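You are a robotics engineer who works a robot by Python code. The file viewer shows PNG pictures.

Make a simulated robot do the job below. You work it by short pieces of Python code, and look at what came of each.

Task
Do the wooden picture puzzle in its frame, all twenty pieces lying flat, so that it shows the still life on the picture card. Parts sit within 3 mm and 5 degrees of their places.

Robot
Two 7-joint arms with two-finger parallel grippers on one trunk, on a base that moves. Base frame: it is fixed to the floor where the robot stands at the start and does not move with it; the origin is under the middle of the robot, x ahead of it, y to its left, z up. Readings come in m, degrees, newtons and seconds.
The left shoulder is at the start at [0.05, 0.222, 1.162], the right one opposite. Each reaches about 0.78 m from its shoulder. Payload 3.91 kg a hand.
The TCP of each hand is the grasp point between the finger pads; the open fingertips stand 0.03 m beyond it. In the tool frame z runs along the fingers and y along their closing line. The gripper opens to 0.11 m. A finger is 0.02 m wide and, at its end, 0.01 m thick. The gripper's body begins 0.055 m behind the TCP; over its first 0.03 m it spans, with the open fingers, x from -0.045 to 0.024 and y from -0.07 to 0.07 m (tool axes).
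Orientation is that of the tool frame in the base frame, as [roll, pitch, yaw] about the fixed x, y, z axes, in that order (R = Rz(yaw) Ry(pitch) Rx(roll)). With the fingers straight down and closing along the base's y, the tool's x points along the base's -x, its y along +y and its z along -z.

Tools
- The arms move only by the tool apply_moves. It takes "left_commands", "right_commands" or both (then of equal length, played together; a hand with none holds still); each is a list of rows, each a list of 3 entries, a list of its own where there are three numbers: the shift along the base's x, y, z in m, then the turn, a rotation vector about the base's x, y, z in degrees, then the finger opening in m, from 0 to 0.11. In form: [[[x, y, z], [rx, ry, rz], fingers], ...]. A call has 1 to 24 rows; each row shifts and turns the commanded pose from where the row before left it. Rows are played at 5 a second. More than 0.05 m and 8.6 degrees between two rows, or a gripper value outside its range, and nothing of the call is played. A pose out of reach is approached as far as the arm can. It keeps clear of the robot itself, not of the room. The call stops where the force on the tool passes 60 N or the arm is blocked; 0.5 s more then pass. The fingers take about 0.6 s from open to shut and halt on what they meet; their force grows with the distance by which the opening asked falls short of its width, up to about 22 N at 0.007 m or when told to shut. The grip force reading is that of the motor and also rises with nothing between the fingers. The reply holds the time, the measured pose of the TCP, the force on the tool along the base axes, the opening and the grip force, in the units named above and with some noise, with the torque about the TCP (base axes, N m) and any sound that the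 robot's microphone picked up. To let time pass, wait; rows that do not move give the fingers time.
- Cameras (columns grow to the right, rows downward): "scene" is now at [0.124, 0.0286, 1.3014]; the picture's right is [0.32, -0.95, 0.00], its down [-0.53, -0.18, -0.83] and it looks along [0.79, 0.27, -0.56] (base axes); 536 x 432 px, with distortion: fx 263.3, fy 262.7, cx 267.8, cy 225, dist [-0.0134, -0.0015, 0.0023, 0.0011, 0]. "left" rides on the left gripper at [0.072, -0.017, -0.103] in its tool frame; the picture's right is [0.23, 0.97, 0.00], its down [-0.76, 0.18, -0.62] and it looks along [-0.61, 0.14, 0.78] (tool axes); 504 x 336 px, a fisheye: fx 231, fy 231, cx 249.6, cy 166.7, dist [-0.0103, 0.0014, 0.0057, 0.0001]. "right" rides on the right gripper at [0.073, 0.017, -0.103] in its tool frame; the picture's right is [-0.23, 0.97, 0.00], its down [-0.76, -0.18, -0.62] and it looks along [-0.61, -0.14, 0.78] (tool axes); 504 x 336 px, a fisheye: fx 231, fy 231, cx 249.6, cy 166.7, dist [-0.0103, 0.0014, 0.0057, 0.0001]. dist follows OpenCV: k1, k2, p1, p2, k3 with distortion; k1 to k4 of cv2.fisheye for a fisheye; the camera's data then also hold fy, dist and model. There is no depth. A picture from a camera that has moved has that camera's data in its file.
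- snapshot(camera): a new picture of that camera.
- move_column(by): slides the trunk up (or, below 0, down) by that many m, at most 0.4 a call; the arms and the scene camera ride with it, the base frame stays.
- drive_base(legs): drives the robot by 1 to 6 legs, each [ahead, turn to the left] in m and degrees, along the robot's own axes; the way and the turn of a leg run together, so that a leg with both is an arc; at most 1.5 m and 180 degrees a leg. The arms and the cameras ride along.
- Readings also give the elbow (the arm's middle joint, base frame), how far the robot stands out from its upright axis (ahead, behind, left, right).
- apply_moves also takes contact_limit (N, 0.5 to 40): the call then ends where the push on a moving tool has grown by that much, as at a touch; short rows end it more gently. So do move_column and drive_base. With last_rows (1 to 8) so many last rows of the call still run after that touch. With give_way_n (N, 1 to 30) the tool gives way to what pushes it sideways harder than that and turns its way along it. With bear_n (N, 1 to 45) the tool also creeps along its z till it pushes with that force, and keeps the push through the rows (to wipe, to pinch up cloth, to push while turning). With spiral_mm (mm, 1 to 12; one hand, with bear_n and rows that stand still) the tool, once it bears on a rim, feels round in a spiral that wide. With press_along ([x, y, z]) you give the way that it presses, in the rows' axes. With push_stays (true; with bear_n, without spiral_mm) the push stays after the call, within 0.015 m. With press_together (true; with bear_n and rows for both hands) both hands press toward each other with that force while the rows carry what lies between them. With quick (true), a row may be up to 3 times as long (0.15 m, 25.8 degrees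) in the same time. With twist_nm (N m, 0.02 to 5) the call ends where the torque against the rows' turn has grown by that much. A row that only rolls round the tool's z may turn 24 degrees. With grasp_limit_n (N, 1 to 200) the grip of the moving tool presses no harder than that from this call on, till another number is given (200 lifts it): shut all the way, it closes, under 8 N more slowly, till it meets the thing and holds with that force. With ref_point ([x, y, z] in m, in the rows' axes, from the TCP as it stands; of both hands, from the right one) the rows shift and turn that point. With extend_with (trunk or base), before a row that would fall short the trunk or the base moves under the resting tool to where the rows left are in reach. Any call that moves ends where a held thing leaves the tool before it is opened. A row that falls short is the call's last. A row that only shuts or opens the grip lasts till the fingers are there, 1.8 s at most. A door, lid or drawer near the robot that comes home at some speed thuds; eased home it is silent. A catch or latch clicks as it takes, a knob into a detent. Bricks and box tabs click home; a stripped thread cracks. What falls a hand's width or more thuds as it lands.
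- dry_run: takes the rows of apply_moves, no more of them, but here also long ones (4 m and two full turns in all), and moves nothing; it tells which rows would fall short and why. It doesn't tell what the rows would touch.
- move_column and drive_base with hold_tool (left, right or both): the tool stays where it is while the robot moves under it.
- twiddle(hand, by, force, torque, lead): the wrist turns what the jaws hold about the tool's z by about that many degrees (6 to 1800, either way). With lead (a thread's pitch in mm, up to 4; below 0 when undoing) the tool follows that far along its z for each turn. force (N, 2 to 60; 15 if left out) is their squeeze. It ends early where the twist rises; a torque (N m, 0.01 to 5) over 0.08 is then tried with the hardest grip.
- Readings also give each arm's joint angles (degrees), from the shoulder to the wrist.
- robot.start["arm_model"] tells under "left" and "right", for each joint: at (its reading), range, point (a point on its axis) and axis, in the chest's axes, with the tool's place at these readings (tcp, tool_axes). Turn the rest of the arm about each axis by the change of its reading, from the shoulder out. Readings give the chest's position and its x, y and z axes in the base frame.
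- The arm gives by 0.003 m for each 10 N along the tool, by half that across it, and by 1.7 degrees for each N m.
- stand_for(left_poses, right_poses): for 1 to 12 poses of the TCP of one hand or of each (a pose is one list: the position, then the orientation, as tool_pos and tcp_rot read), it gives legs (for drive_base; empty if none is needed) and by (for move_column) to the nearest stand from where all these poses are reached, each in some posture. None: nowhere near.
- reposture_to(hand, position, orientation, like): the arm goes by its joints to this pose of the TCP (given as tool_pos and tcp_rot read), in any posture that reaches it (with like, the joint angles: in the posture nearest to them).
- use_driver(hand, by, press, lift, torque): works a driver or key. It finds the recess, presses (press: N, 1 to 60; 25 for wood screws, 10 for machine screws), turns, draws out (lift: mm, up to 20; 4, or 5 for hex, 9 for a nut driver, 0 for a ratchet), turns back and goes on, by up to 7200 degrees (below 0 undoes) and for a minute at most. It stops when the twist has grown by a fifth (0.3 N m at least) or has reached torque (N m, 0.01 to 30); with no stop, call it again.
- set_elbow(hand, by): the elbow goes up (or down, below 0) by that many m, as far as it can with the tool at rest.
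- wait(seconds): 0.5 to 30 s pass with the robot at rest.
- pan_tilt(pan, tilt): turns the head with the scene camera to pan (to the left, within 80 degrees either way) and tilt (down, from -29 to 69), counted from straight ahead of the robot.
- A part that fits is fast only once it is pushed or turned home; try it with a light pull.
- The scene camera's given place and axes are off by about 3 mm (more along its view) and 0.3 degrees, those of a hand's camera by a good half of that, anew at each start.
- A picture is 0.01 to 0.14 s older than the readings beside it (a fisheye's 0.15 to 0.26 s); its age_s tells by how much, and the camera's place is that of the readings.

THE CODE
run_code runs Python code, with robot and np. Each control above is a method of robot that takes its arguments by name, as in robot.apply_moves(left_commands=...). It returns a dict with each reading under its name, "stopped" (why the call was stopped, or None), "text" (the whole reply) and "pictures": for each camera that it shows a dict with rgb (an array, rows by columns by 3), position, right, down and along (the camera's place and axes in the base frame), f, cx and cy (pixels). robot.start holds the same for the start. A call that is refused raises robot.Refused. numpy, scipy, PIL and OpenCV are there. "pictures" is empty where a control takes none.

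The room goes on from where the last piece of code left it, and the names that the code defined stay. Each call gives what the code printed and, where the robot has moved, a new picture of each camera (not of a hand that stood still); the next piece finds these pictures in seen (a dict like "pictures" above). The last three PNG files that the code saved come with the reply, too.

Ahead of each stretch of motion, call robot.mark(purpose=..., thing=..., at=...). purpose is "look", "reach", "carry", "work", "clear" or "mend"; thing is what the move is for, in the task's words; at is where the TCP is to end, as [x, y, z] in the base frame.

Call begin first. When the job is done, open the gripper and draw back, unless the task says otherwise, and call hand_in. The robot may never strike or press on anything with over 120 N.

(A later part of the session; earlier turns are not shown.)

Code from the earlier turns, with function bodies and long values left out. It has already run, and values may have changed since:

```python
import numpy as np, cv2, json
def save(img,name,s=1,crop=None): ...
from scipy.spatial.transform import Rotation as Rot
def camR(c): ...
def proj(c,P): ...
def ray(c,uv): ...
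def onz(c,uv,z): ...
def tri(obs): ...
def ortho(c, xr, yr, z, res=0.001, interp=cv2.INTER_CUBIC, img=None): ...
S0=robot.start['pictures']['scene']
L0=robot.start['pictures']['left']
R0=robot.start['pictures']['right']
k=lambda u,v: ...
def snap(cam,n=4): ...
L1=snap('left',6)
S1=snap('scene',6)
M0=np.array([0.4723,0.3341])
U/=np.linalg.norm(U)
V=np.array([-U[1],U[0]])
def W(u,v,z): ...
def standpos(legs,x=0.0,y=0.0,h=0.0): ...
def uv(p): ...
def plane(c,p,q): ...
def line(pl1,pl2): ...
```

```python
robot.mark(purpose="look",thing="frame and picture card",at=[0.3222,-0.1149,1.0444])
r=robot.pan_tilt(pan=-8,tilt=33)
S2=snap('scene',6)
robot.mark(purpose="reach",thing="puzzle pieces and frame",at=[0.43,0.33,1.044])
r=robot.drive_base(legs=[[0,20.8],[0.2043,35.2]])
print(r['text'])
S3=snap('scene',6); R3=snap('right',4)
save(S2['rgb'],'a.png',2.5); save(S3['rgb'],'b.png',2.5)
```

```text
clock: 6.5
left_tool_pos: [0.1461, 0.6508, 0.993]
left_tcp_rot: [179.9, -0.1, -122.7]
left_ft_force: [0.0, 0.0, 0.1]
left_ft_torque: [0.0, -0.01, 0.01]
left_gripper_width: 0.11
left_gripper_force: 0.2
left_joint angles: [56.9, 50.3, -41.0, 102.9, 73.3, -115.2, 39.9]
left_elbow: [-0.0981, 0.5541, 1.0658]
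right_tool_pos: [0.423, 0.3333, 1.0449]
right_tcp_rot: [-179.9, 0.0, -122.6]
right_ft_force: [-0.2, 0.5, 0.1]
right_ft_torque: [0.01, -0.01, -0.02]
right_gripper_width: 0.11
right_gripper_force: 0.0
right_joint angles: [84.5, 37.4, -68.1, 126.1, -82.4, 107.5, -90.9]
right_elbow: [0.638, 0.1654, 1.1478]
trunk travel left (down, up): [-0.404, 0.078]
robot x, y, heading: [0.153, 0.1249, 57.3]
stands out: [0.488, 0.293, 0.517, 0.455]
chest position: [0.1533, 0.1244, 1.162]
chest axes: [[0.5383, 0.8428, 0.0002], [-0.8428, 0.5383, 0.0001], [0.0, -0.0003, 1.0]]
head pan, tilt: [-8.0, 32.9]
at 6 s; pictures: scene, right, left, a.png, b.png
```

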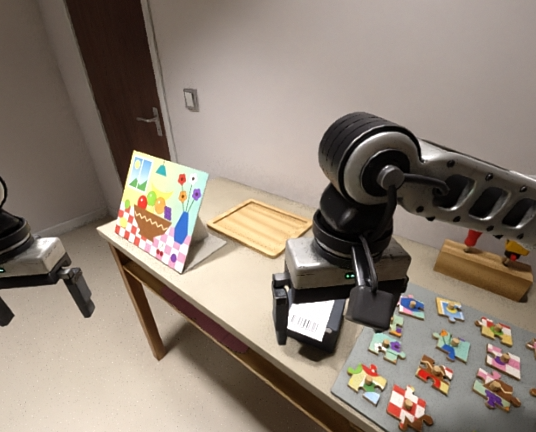

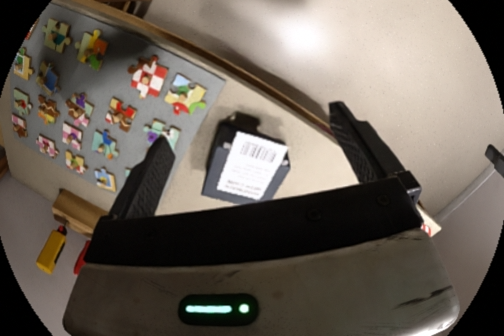

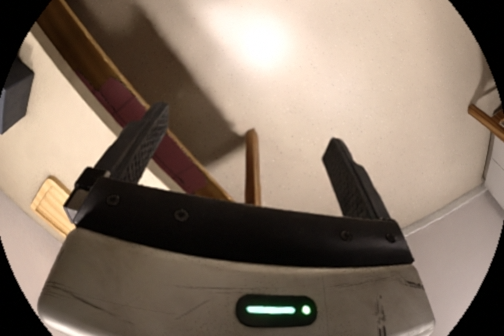

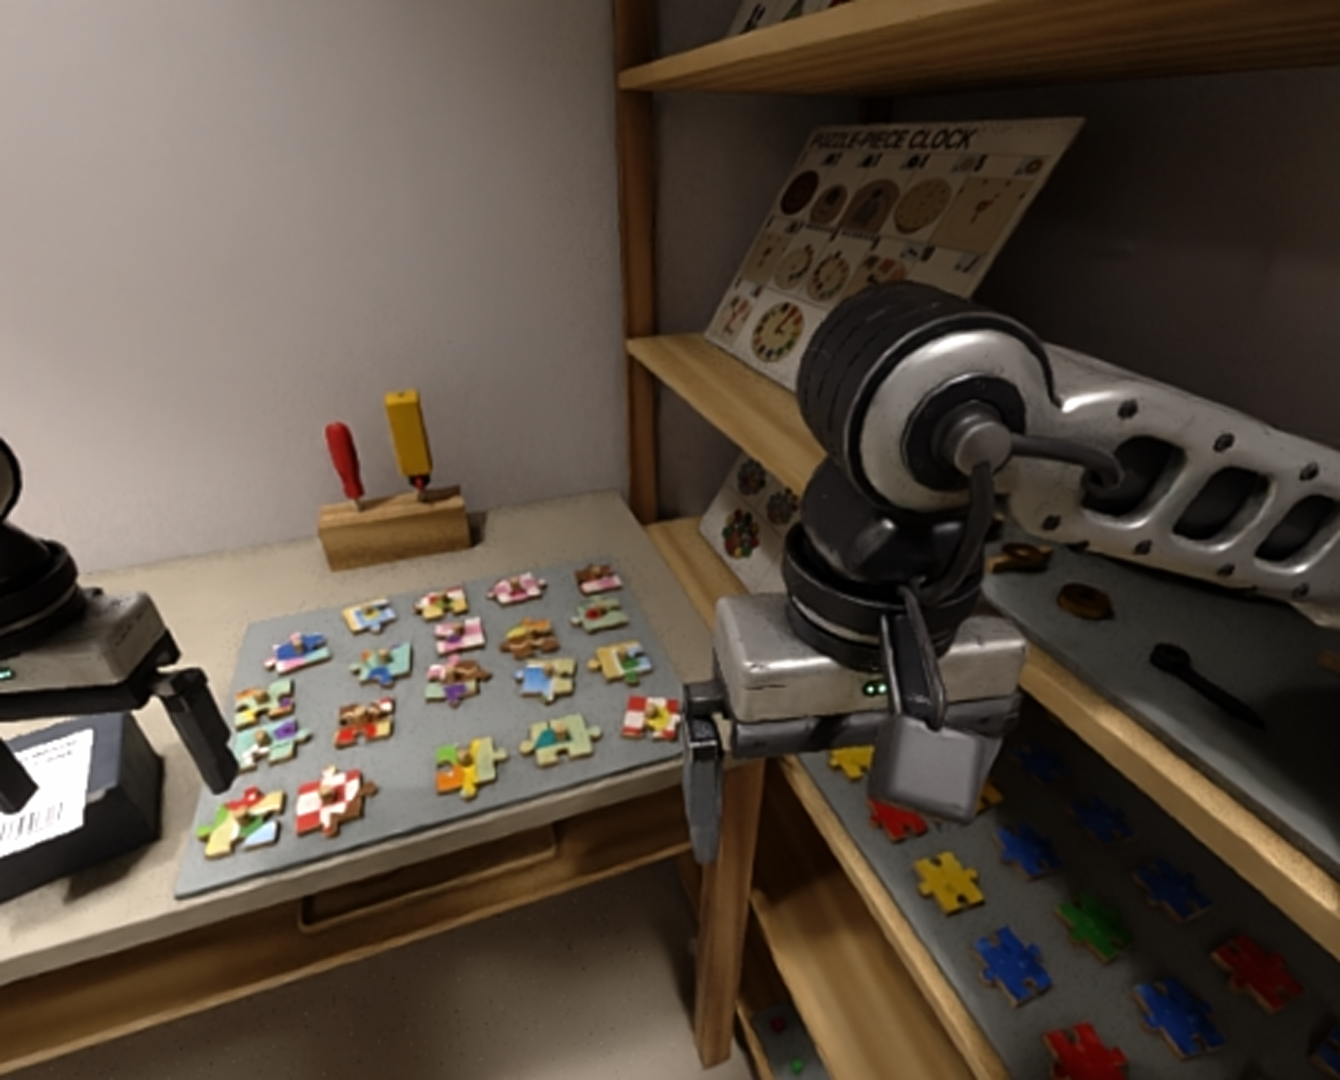

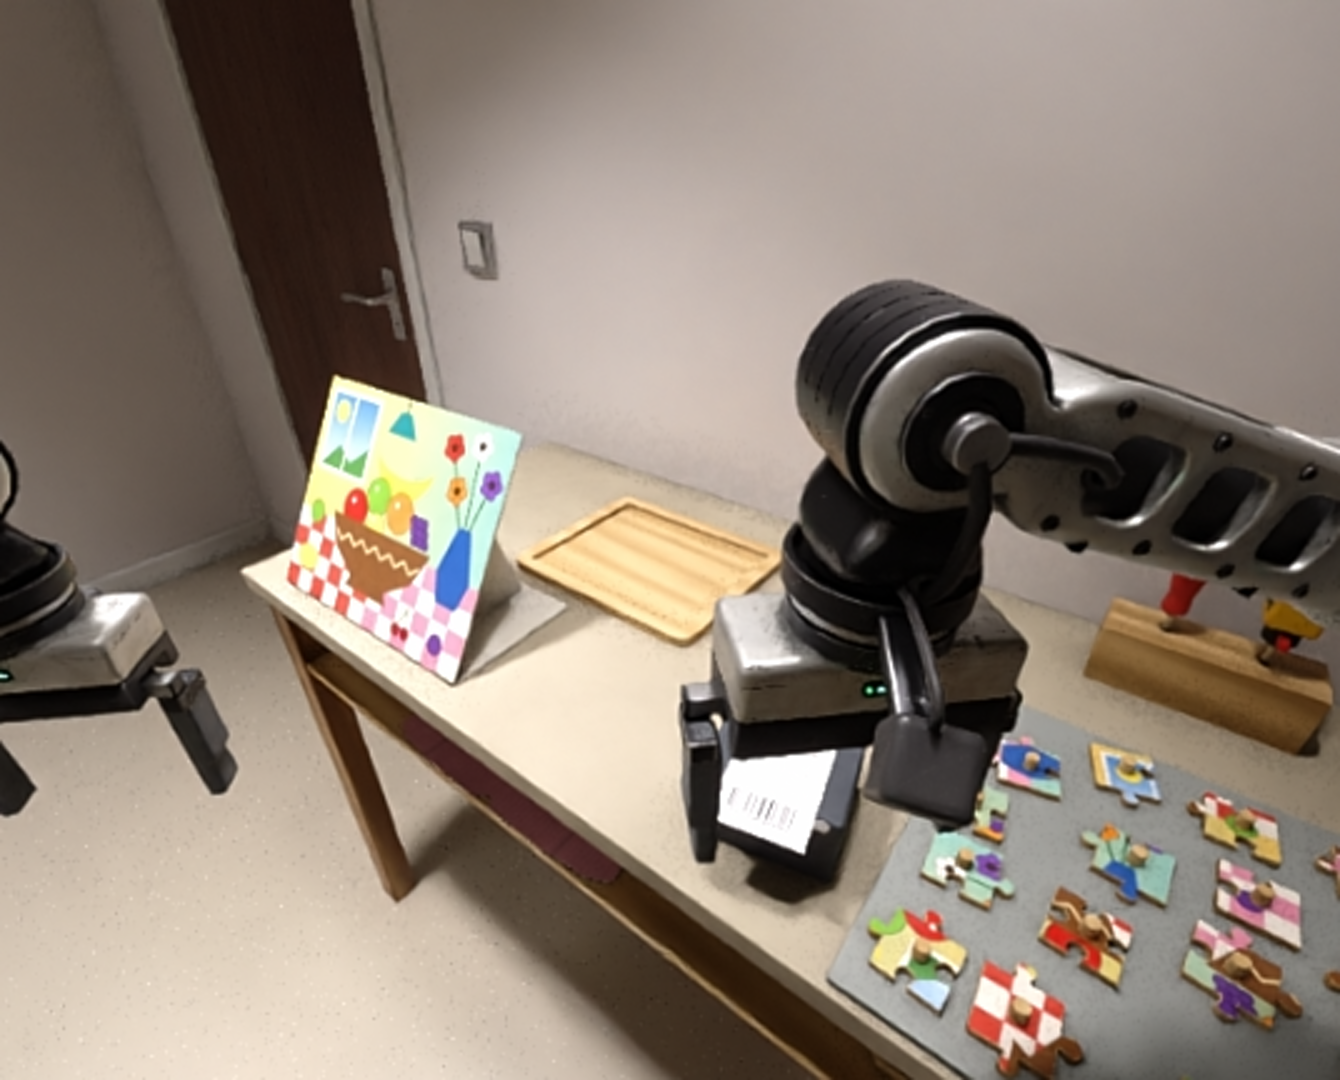

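```python
def Wv(u,v,z):
    u=np.asarray(u,float); v=np.asarray(v,float)
    return np.stack([M0[0]+u*U[0]+v*V[0],M0[1]+u*U[1]+v*V[1],np.broadcast_to(z,u.shape)],-1)
def orthoT(c,ur,vr,z,res=0.001,img=None,interp=cv2.INTER_CUBIC):
    us=np.arange(ur[0],ur[1]-1e-9,res); vs=np.arange(vr[1],vr[0]+1e-9,-res)
    Ug,Vg=np.meshgrid(us,vs)
    p=proj(c,Wv(Ug,Vg,z)).astype(np.float32)
    return cv2.remap(c['rgb'] if img is None else img,p[...,0],p[...,1],interp)
src=np.array([k(333,375),k(523,433),k(455,682),k(287,578)],np.float32)
Hc=cv2.getPerspectiveTransform(src,np.array([[0,0],[1000,0],[1000,800],[0,800]],np.float32))
card=cv2.warpPerspective(S3['rgb'],Hc,(1000,800),flags=cv2.INTER_CUBIC)
cg=np.clip(card,0,255).copy()
for i in range(1,5): cv2.line(cg,(200*i,0),(200*i,800),(0,0,0),1)
for i in range(1,4): cv2.line(cg,(0,200*i),(1000,200*i),(0,0,0),1)
save(cg,'a.png')
save(orthoT(S2,(-0.02,0.48),(-0.02,0.39),0.805,0.00035)*1.25,'b.png')
save(orthoT(S3,(-0.9,0.3),(-0.05,0.6),0.805,0.0008),'c.png')
print([uv(onz(S3,k(*p),0.797)) for p in [(455,682),(287,578),(566,607),(243,570)]])
```

```text
[array([-0.4611,  0.0278]), array([-0.8165,  0.0162]), array([-0.4619,  0.2017]), array([-0.8867, -0.0117])]
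at 6 s; pictures: a.png, b.png, c.png
```

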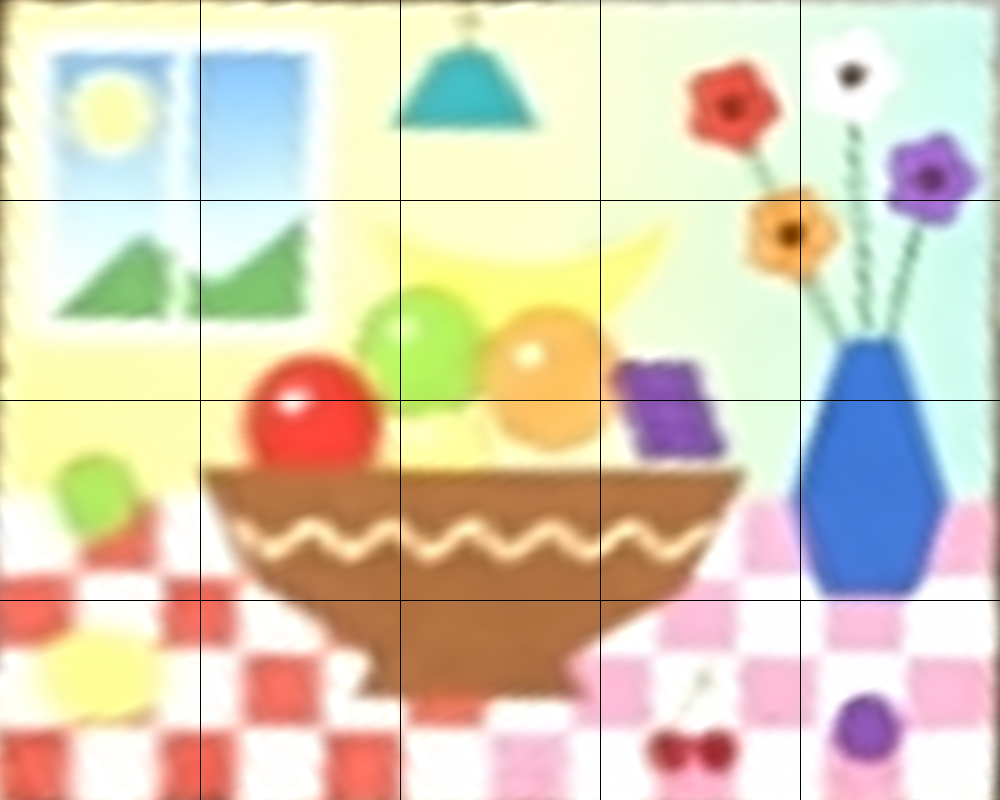

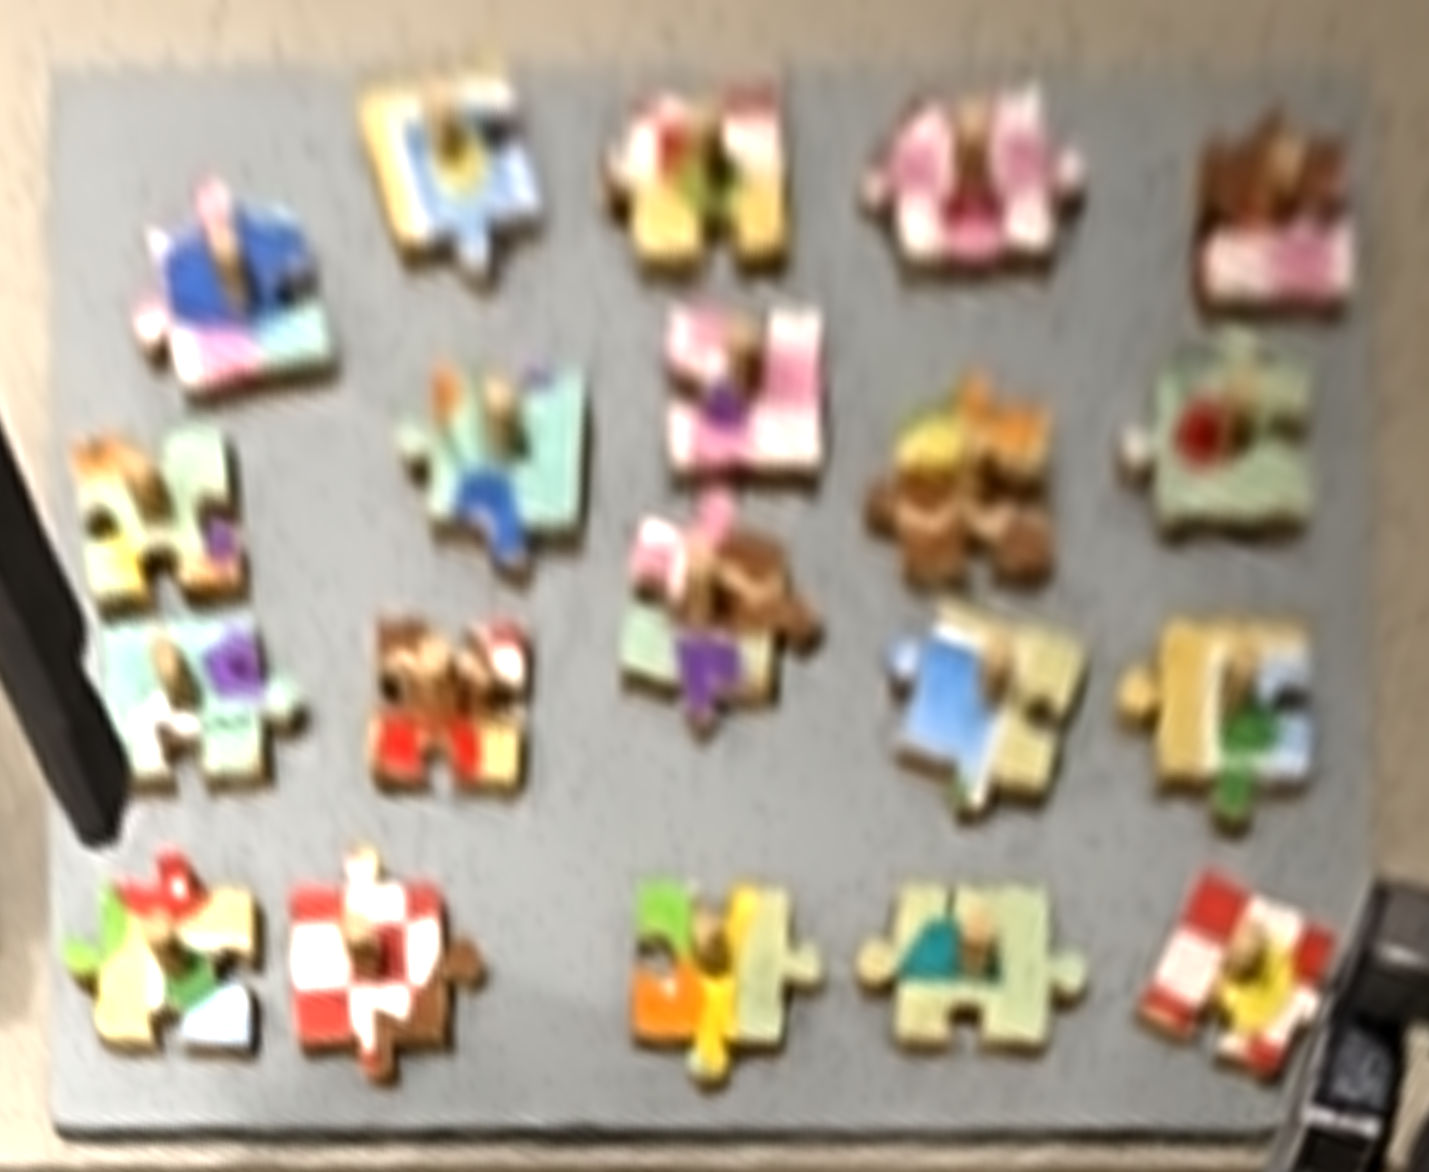

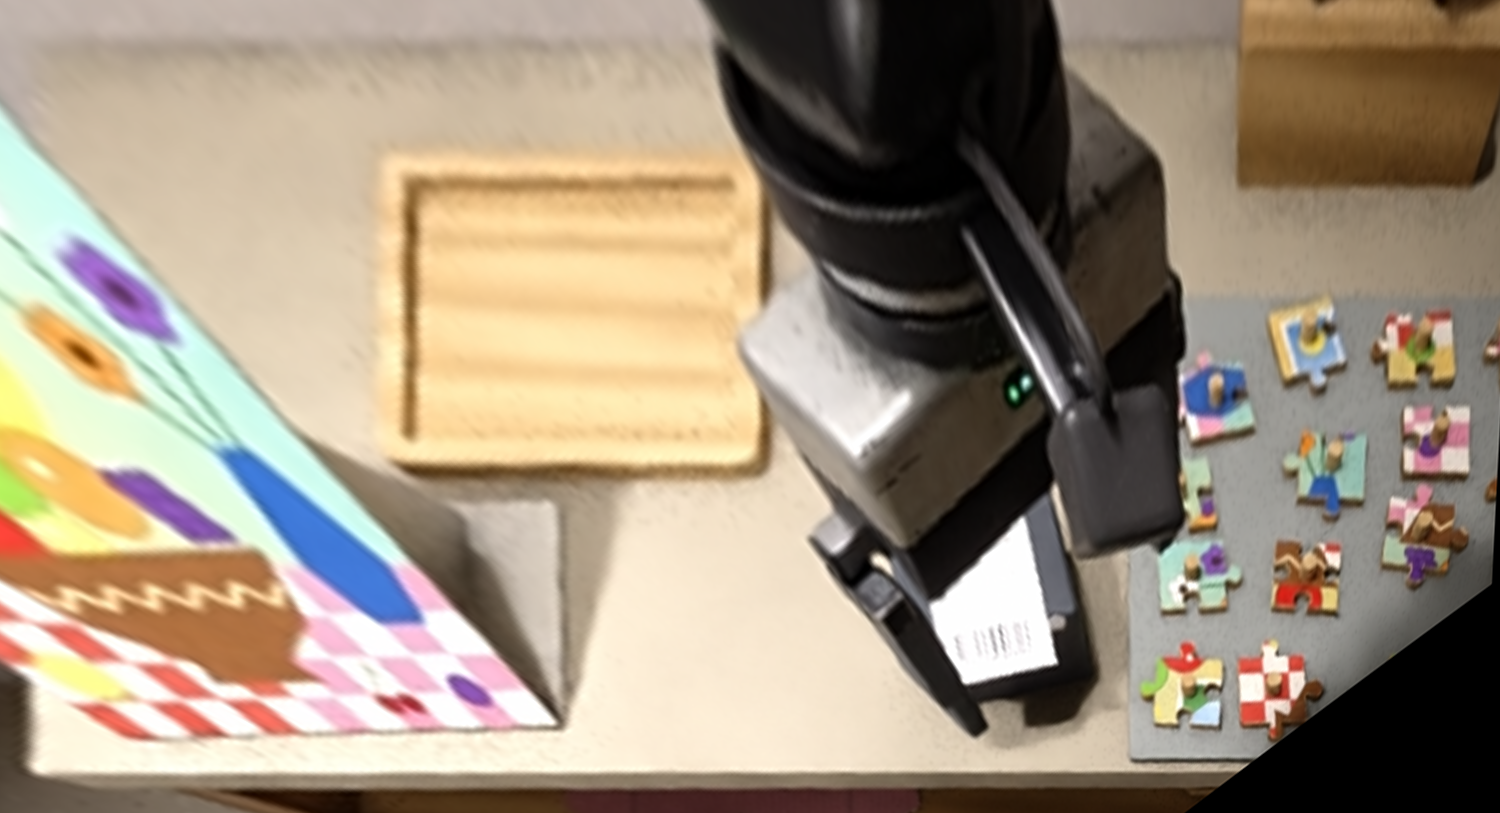

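```python
kk=k
def k(u,v): return (np.array([u,v])+.5)/2.5-.5
# card's top corners and printer
def k8(u,v): return (np.array([u,v])+.5)/8-.5+np.array([160,140])
for a,b in [(k8(716,188),k(523,433)),(k8(229,58),k(333,375))]:
    P,e=tri([(S1,a),(S3,b)]); print('card top',uv(P),P[2],e)
# card top on the vertical plane through its right side
v_=ray(S3,k(523,433)); t=(-0.462-uv(S3['position'])[0])/(v_[:2]@U); P=S3['position']+t*v_; print(uv(P),P[2])
v_=ray(S3,k(497,540)); t=(-0.462-uv(S3['position'])[0])/(v_[:2]@U); P=S3['position']+t*v_; print('strut',uv(P),P[2])
P,e=tri([(S3,k(805,852)),(S0,k(443,672)),(L0,k(794,366))]); print('label',uv(P),P[2],e)
AM=robot.start['arm_model']['right']
q0=np.array(AM['at']); PT=np.array(AM['point']); AX=np.array(AM['axis']); AX/=np.linalg.norm(AX,axis=1,keepdims=True)
QR=np.array(AM['range'])
def fk(q):
    R=np.eye(3); t=np.zeros(3); pts=[]
    for i in range(7):
        pts.append(R@PT[i]+t)
        Ri=Rot.from_rotvec(AX[i]*np.radians(q[i]-q0[i])).as_matrix()
        t=t+R@(PT[i]-Ri@PT[i]); R=R@Ri
    return R@np.array(AM['tcp'])+t, R@np.array(AM['tool_axes']).T, np.array(pts)
st=r
print(fk(st['right_joint angles'])[0])
d=robot.dry_run(right_commands=[[[0.3,-0.3,-0.1],[0,0,-60],0.03],[[0.1,0,-0.05],[0,0,0],0.03]])
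print(d)
```

```text
card top [-0.4585  0.1645] 1.0466377262882138 [array([0.2, 0.1]), array([-0.2, -0.1])]
card top [-0.8073  0.1511] 1.0476178444169681 [array([-0. , -0.1]), array([0.1, 0.1])]
[-0.462  0.168] 1.0442907014439409
strut [-0.462   0.1142] 0.9390298380246722
label [-0.0424  0.0295] 0.8696475761652108 [array([-1.2, -1. ]), array([ 0.4, -0.8]), array([-1.5, -1.9])]
[ 0.3216 -0.1147 -0.1171]
{'stopped': None, 'text': 'every row is in reach', 'every row is in reach': '', 'pictures': {}}
at 6 s; pictures: scene
```

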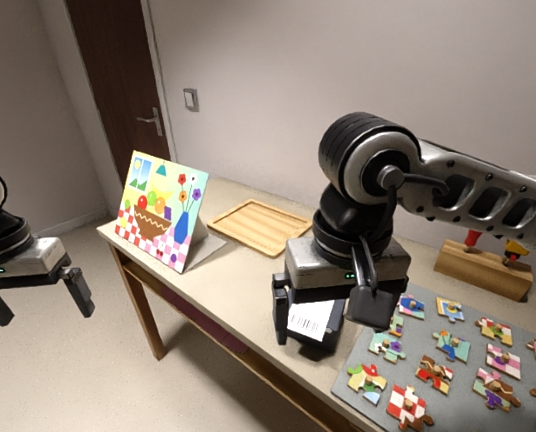

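```python
TA=np.degrees(np.arctan2(V[1],V[0]))  # world azimuth of table's +v
def Rpsi(psi): return Rot.from_euler('xyz',[180,0,psi+180],degrees=True)
def curR(s=None): return Rot.from_euler('xyz',(s or st)['right_tcp_rot'],degrees=True)
def curP(s=None): return np.array((s or st)['right_tool_pos'],float)
PSI=[57.4]
def curpsi(s=None):
    x=-curR(s).as_matrix()[:,0]; a=np.degrees(np.arctan2(x[1],x[0]))
    return a+360*np.round((PSI[0]-a)/360)
def chaikin(P,n=3):
    P=np.array(P,float)
    for i in range(n):
        if len(P)<3: break
        Q=[P[0]]
        for j in range(len(P)-1):
            a,b=P[j],P[j+1]
            if j>0: Q.append(.75*a+.25*b)
            if j<len(P)-2: Q.append(.25*a+.75*b)
        Q.append(P[-1]); P=np.array(Q)
    return P
def plan(pts,psi,grip,vmax=0.046,wmax=8.3,nmin=2,rot_span=(0,1),grip_span=(0,1),g0=None):
    p0=curP(); ps0=curpsi()
    P=chaikin([p0]+[np.array(p,float) for p in pts])
    s=np.r_[0,np.cumsum(np.linalg.norm(np.diff(P,axis=0),axis=1))]; Ls=max(s[-1],1e-9)
    if g0 is None: g0=GR[0]
    tilt=(Rpsi(ps0)*curR().inv()).as_rotvec()
    for N in range(nmin,80):
        w=np.minimum(np.minimum((np.arange(N)+1)/2.5,(N-np.arange(N))/3.0),1); f=np.r_[0,np.cumsum(w)]/w.sum()
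        Q=np.stack([np.interp(f*Ls,s,P[:,i]) for i in range(3)],-1)
        fr=np.clip((f-rot_span[0])/(rot_span[1]-rot_span[0]),0,1)
        dp=np.diff(Q,axis=0); da=np.diff(fr)*(psi-ps0)
        if np.linalg.norm(dp,axis=1).max()<=vmax and np.abs(da).max()<=wmax: break
    fg=np.clip((f-grip_span[0])/(grip_span[1]-grip_span[0]),0,1)
    rows=[]
    for i in range(N):
        rv=Rot.from_rotvec([0,0,np.radians(da[i])])
        if i==0: rv=rv*Rot.from_rotvec(tilt)
        rows.append([[float(x) for x in dp[i]],[float(x) for x in np.degrees(rv.as_rotvec())],float(np.clip(g0+(grip-g0)*fg[i+1],0,0.11))])
    return rows
GR=[0.11]
LOG=[]
def brief(s=None):
    s=s or st; p=curP(s); e=np.array(s['right_elbow'])
    print('t',s['clock'],'uvz',np.round(np.r_[uv(p),p[2]],4),'psi %.2f'%curpsi(s),'rp',s['right_tcp_rot'][:2],'F',s['right_ft_force'],'w',s['right_gripper_width'],s['right_gripper_force'],'\n   q',s['right_joint angles'],'elbow',np.round(np.r_[uv(e),e[2]],3),'chestz',s['chest position'][2],'stop',s['stopped'])
    extra=[l for l in s['text'].split('\n') if not any(l.startswith(x) for x in ('clock','left_','right_','trunk travel','robot x','stands out','chest ','head pan'))]
    if extra: print('   ',extra)
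def run(rows,psi=None,**kw):
    global st
    n=len(rows); parts=int(np.ceil(n/24)); m=int(np.ceil(n/parts))
    for i in range(0,n,m):
        st=robot.apply_moves(right_commands=rows[i:i+m],**kw)
        PSI[0]+=sum(x[1][2] for x in rows[i:i+m]); PSI[0]=curpsi(); LOG.append({a:b for a,b in st.items() if a!='pictures'})
        if st['stopped']: break
    GR[0]=rows[-1][2]
    brief(); return st
def check(rows):
    if len(rows)>24:
        rr=[]
        for i in range(0,len(rows),2):
            g=rows[i:i+2]; rr.append([list(np.sum([x[0] for x in g],0)),list(np.sum([x[1] for x in g],0)),g[-1][2]])
        rows=json.loads(json.dumps(rr))
    return robot.dry_run(right_commands=rows)['text']
def go(pts,psi,grip,kw={},**pk):
    rows=plan(pts,psi,grip,**pk); t=check(rows)
    if t!='every row is in reach': print('DRY:',t); raise RuntimeError('not in reach')
    return run(rows,**kw)
def dirv(psi): return np.array([np.cos(np.radians(psi)),np.sin(np.radians(psi)),0])
HP=[]   # hand pictures
def hand(n=4,tag=''):
    c=snap('right',n); del c['all']; c['tp']=curP(); c['tR']=curR().as_matrix(); c['tag']=tag; c['w']=st['right_gripper_width']; c['i']=len(HP); HP.append(c); return c
robot.mark(purpose="reach",thing="puzzle piece with the plum",at=W(0.241,0.253,0.838))
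psi=-33
go([np.array(W(0.241,0.253,0.96))+0.02*dirv(psi)],psi,0.06)
c=hand(6,'mat high')
save(c['rgb'],'a.png',2.5)
save(orthoT(c,(-0.02,0.48),(-0.02,0.39),0.805,0.00035),'b.png')
print(curR().inv().apply(c['position']-curP()))
```

```text
t 9.5 uvz [0.2552 0.2691 0.9578] psi -33.10 rp [179.9, -0.1] F [0.1, -0.4, -0.3] w 0.0602 0.0 
   q [72.1, 90.7, -75.4, 93.4, -90.0, 86.7, -86.6] elbow [0.454 0.062 1.167] chestz 1.1648 stop None
    ["right joints allow a turn about the tool's z of: [250.0, -80.0]"]
[ 0.074   0.0164 -0.103 ]
at 10 s; pictures: scene, right, a.png, b.png
```

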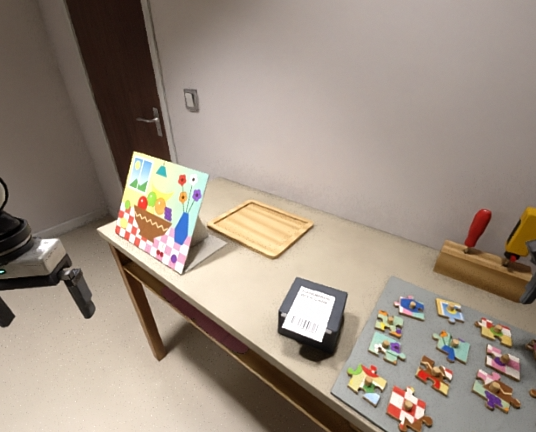

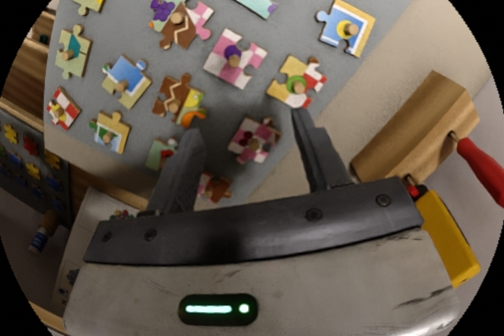

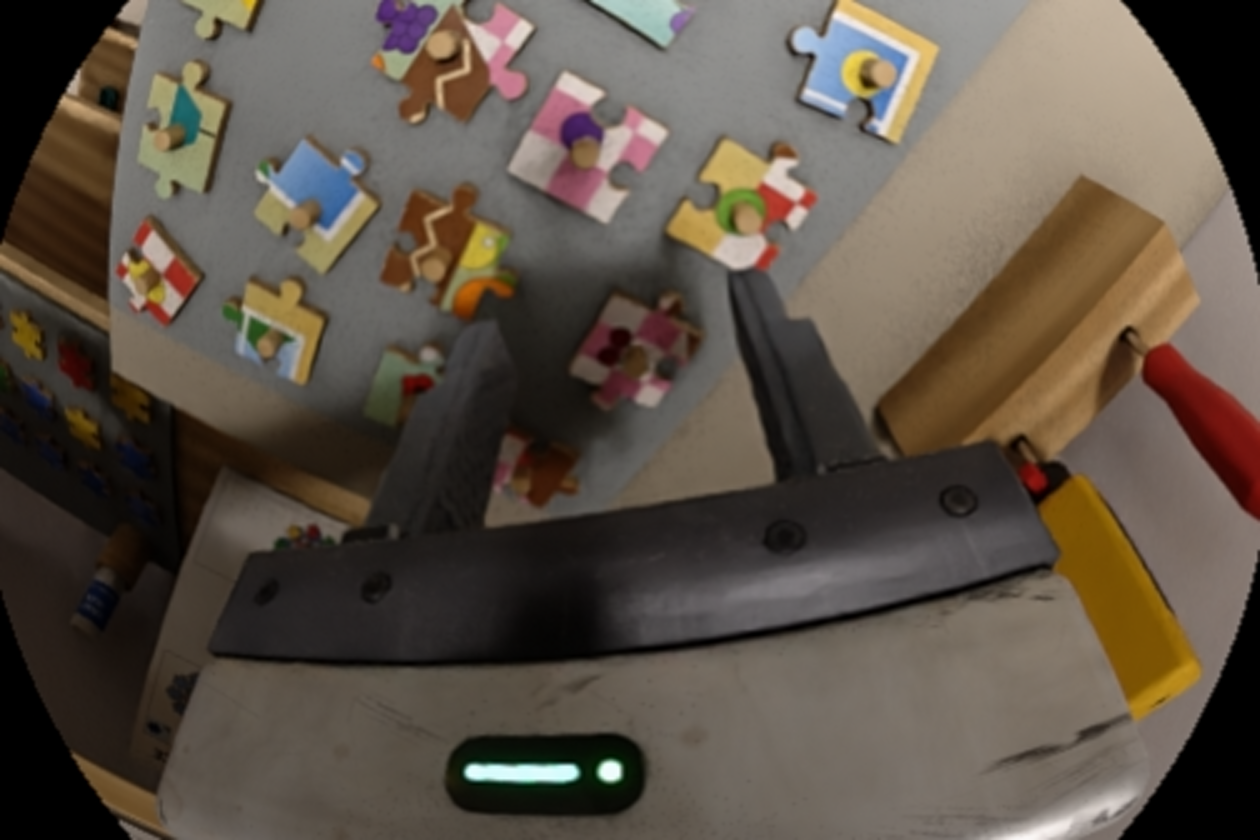

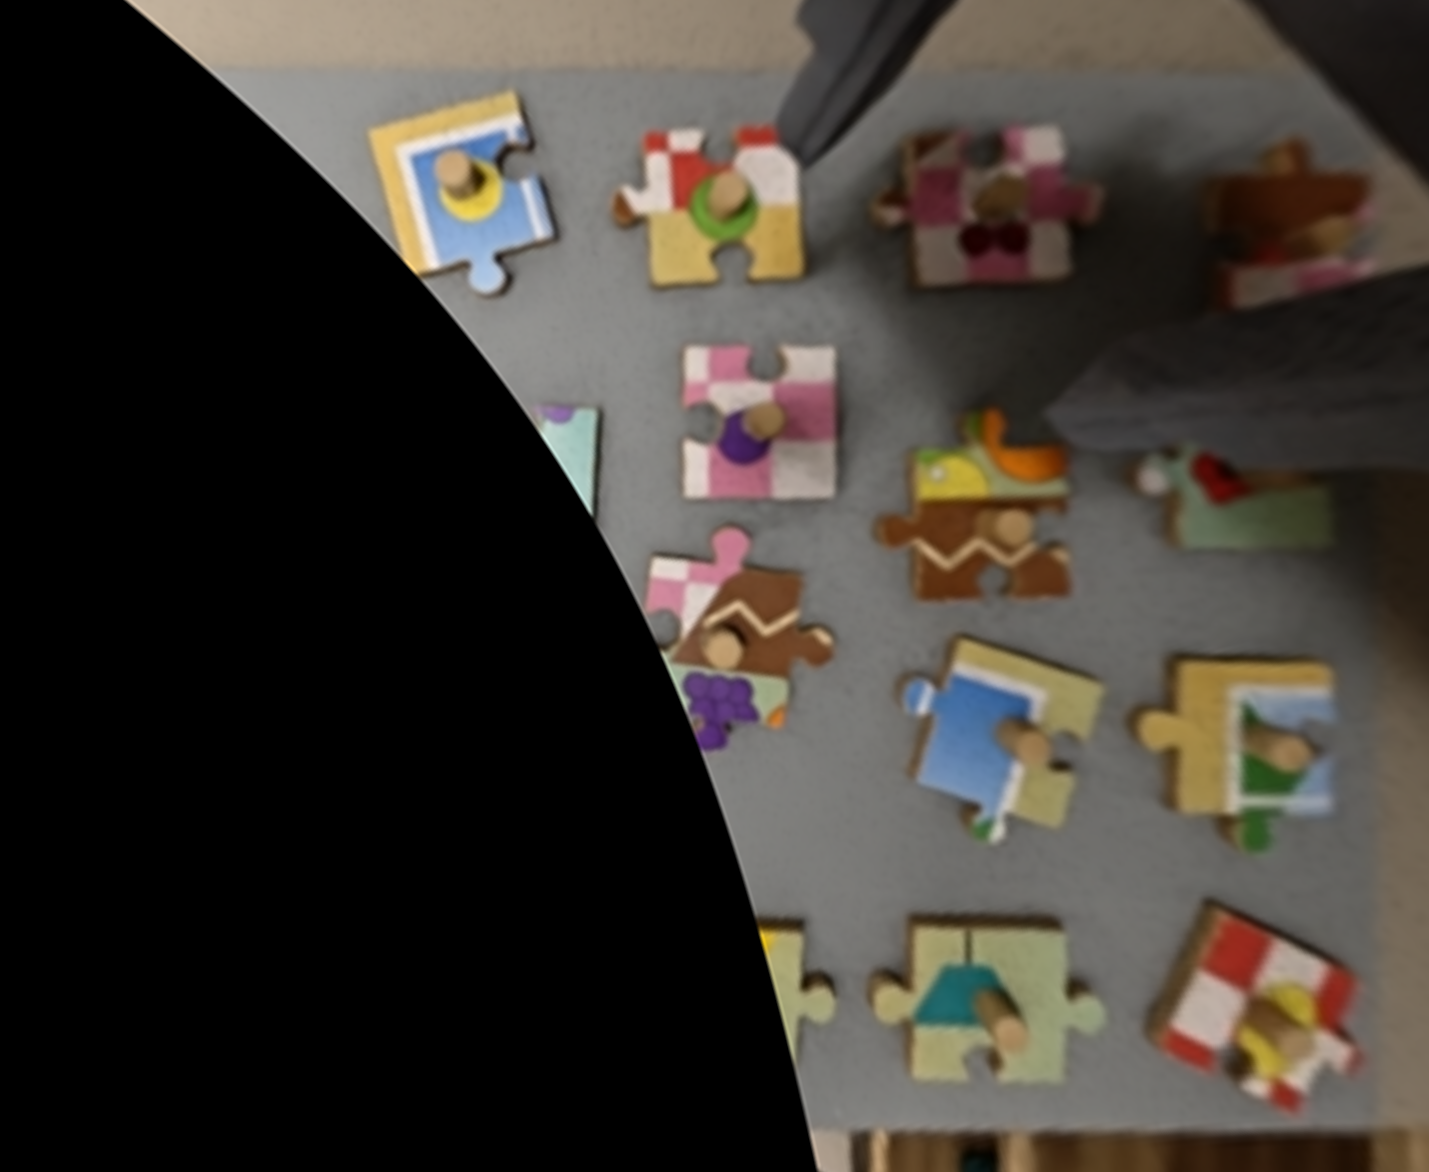

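```python
SF=snap('scene',6)
go([np.array(W(0.246,0.242,0.878))+0.015*dirv(psi)],psi,0.05)
c=hand(8,'B3 low')
save(c['rgb'],'a.png',2.5)
save(orthoT(c,(0.196,0.296),(0.192,0.292),0.805,0.0001)*1.3,'b.png')
```

```text
t 10.4 uvz [0.2551 0.2515 0.8771] psi -33.20 rp [179.9, 0.0] F [0.3, 0.0, 0.4] w 0.05 0.1 
   q [63.5, 90.1, -81.7, 95.1, -91.6, 71.9, -84.1] elbow [0.452 0.062 1.159] chestz 1.1648 stop None
    ["right joints allow a turn about the tool's z of: [250.0, -80.0]"]
at 10 s; pictures: scene, right, a.png, b.png
```

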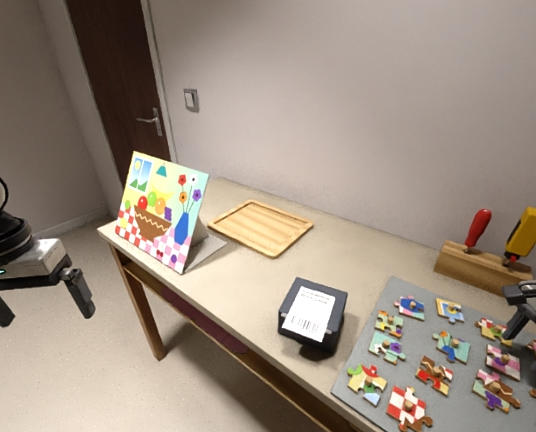

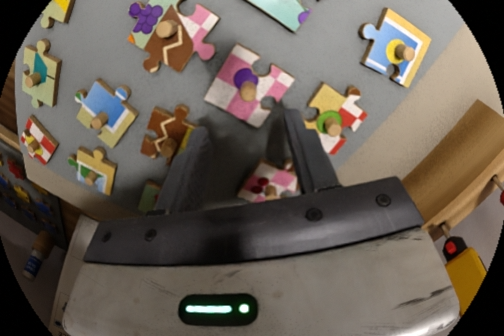

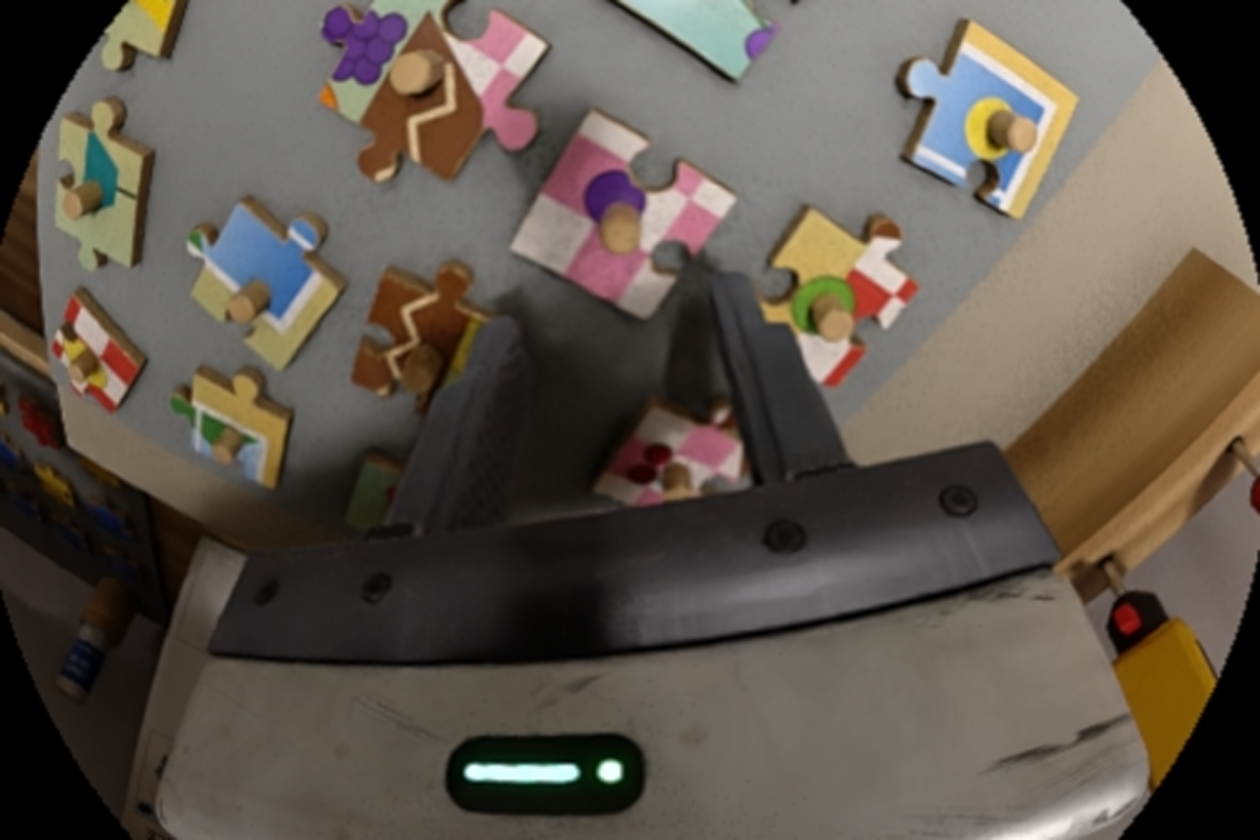

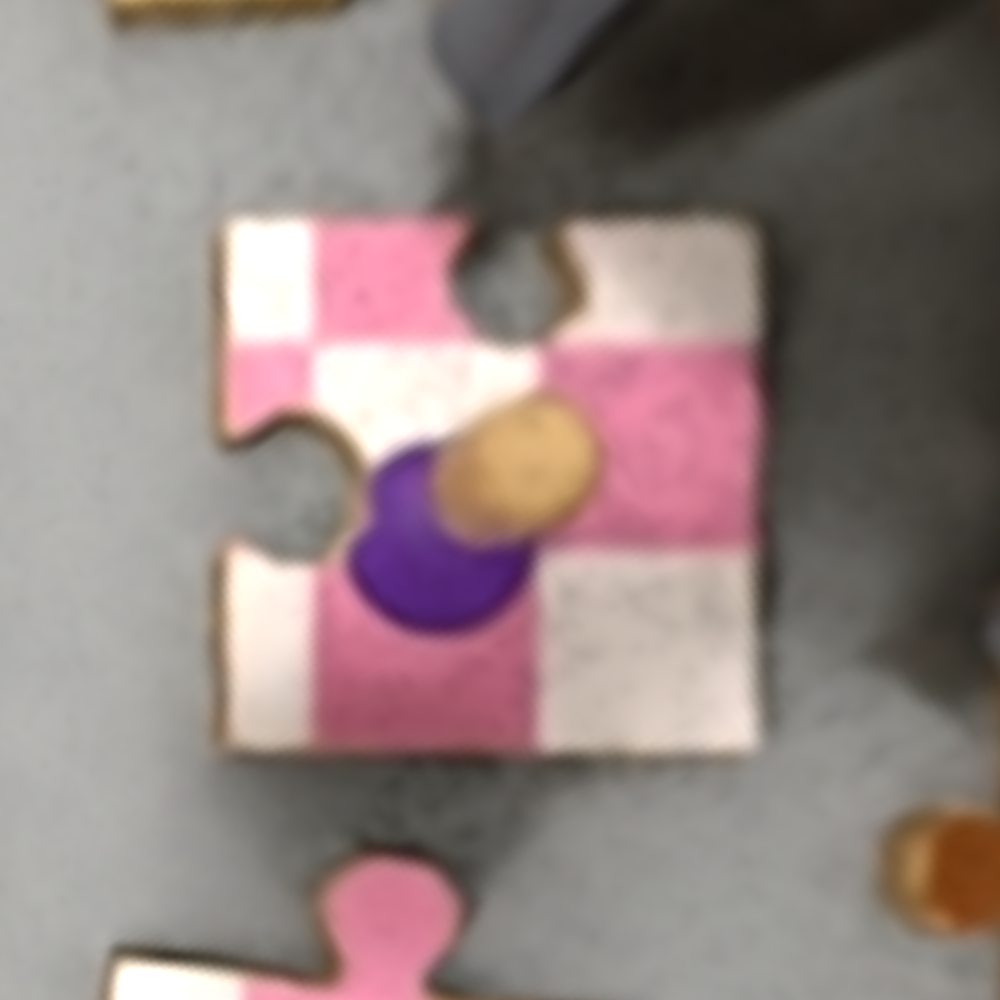

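```python
from scipy.optimize import least_squares
from scipy.ndimage import map_coordinates, gaussian_filter
def shift_between(a,b,mask=None):
    f=lambda x:(lambda g:(g-gaussian_filter(g,25)))(np.log(np.clip(x,5,255).astype(np.float32)).mean(-1)+0.7*np.log(np.clip(x[...,0],5,255)/np.clip(x[...,1],5,255)).astype(np.float32))
    Wm=np.eye(2,3,dtype=np.float32)
    cc,Wm=cv2.findTransformECC(f(a),f(b),Wm,cv2.MOTION_TRANSLATION,(3,100,1e-5),mask,5)
    return cc,Wm[:,2]
for name,(u,v) in dict(A2=(0.143,0.326),C4=(0.332,0.134),D4=(0.326,0.038),B3=(0.246,0.242),D5=(0.418,0.038)).items():
    out=[]
    for z in (0.803,0.805,0.807,0.809):
        a=orthoT(HP[0],(u-.022,u+.022),(v-.022,v+.022),z,0.0002); b=orthoT(HP[1],(u-.022,u+.022),(v-.022,v+.022),z,0.0002)
        m=np.ones(a.shape[:2],np.uint8)
        for cc_ in HP[:2]:
            for zz in np.linspace(z,z+0.018,6):
                p=uv(onz(cc_,proj(cc_,W(u,v,zz)),z)); cv2.circle(m,(int((p[0]-u+.022)/.0002),int((v+.022-p[1])/.0002)),42,0,-1)
        try: cc,s=shift_between(a,b,m); out.append((z,round(cc,2),np.round(s*0.2,2)))
        except Exception as e: out.append(None)
    print(name,out)
for a,b in [((879,73),(1019,134)),((304,217),(241,307)),((168,138),(78,203)),((442,44),(413,75)),((748,220),(836,325))]:
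    P,e=tri([(HP[0],k(*a)),(HP[1],k(*b))]); print('knob top',uv(P),P[2],e)
save(orthoT(HP[1],(0.095,0.195),(0.277,0.377),0.805,0.0001)*1.2,'a.png')
save(orthoT(HP[1],(0.26,0.46),(0.0,0.2),0.805,0.0002)*1.2,'b.png')
save(orthoT(SF,(-0.62,-0.26),(0.2,0.5),0.806,0.0003),'c.png')
```

```text
A2 [(0.803, 0.87, array([-1.5 , -2.09], dtype=float32)), (0.805, 0.89, array([-1.34, -1.64], dtype=float32)), (0.807, 0.9, array([-1.18, -1.14], dtype=float32)), (0.809, 0.91, array([-1.  , -0.61], dtype=float32))]
C4 [(0.803, 0.97, array([ 0.34, -0.73], dtype=float32)), (0.805, 0.97, array([-0.13, -0.83], dtype=float32)), (0.807, 0.97, array([-0.57, -0.89], dtype=float32)), (0.809, 0.96, array([-1.03, -0.98], dtype=float32))]
D4 [(0.803, 0.98, array([ 0.36, -0.06], dtype=float32)), (0.805, 0.98, array([-0.06, -0.55], dtype=float32)), (0.807, 0.98, array([-0.48, -1.02], dtype=float32)), (0.809, 0.98, array([-0.89, -1.46], dtype=float32))]
B3 [(0.803, 0.9, array([-0.18, -1.48], dtype=float32)), (0.805, 0.9, array([-0.33, -1.25], dtype=float32)), (0.807, 0.9, array([-0.48, -1.  ], dtype=float32)), (0.809, 0.9, array([-0.64, -0.76], dtype=float32))]
D5 [(0.803, 0.95, array([-0.14, -1.01], dtype=float32)), (0.805, 0.93, array([-0.87, -1.43], dtype=float32)), (0.807, 0.91, array([-1.61, -1.84], dtype=float32)), (0.809, 0.92, array([-2.3 , -2.24], dtype=float32))]
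knob top [0.144  0.3201] 0.8282137793862006 [array([ 0.1, -0.4]), array([-0.2,  0.5])]
knob top [0.3296 0.1366] 0.8220625064036904 [array([-0.4, -0.3]), array([0.5, 0.4])]
knob top [0.3231 0.0434] 0.8191251275905324 [array([0. , 0.1]), array([-0.1, -0.1])]
knob top [0.2308 0.1666] 0.8171611894974165 [array([0.3, 0.3]), array([-0.5, -0.5])]
knob top [0.2309 0.3157] 0.8251762462948938 [array([ 0.2, -0.1]), array([-0.2,  0.2])]
at 10 s; pictures: a.png, b.png, c.png
```

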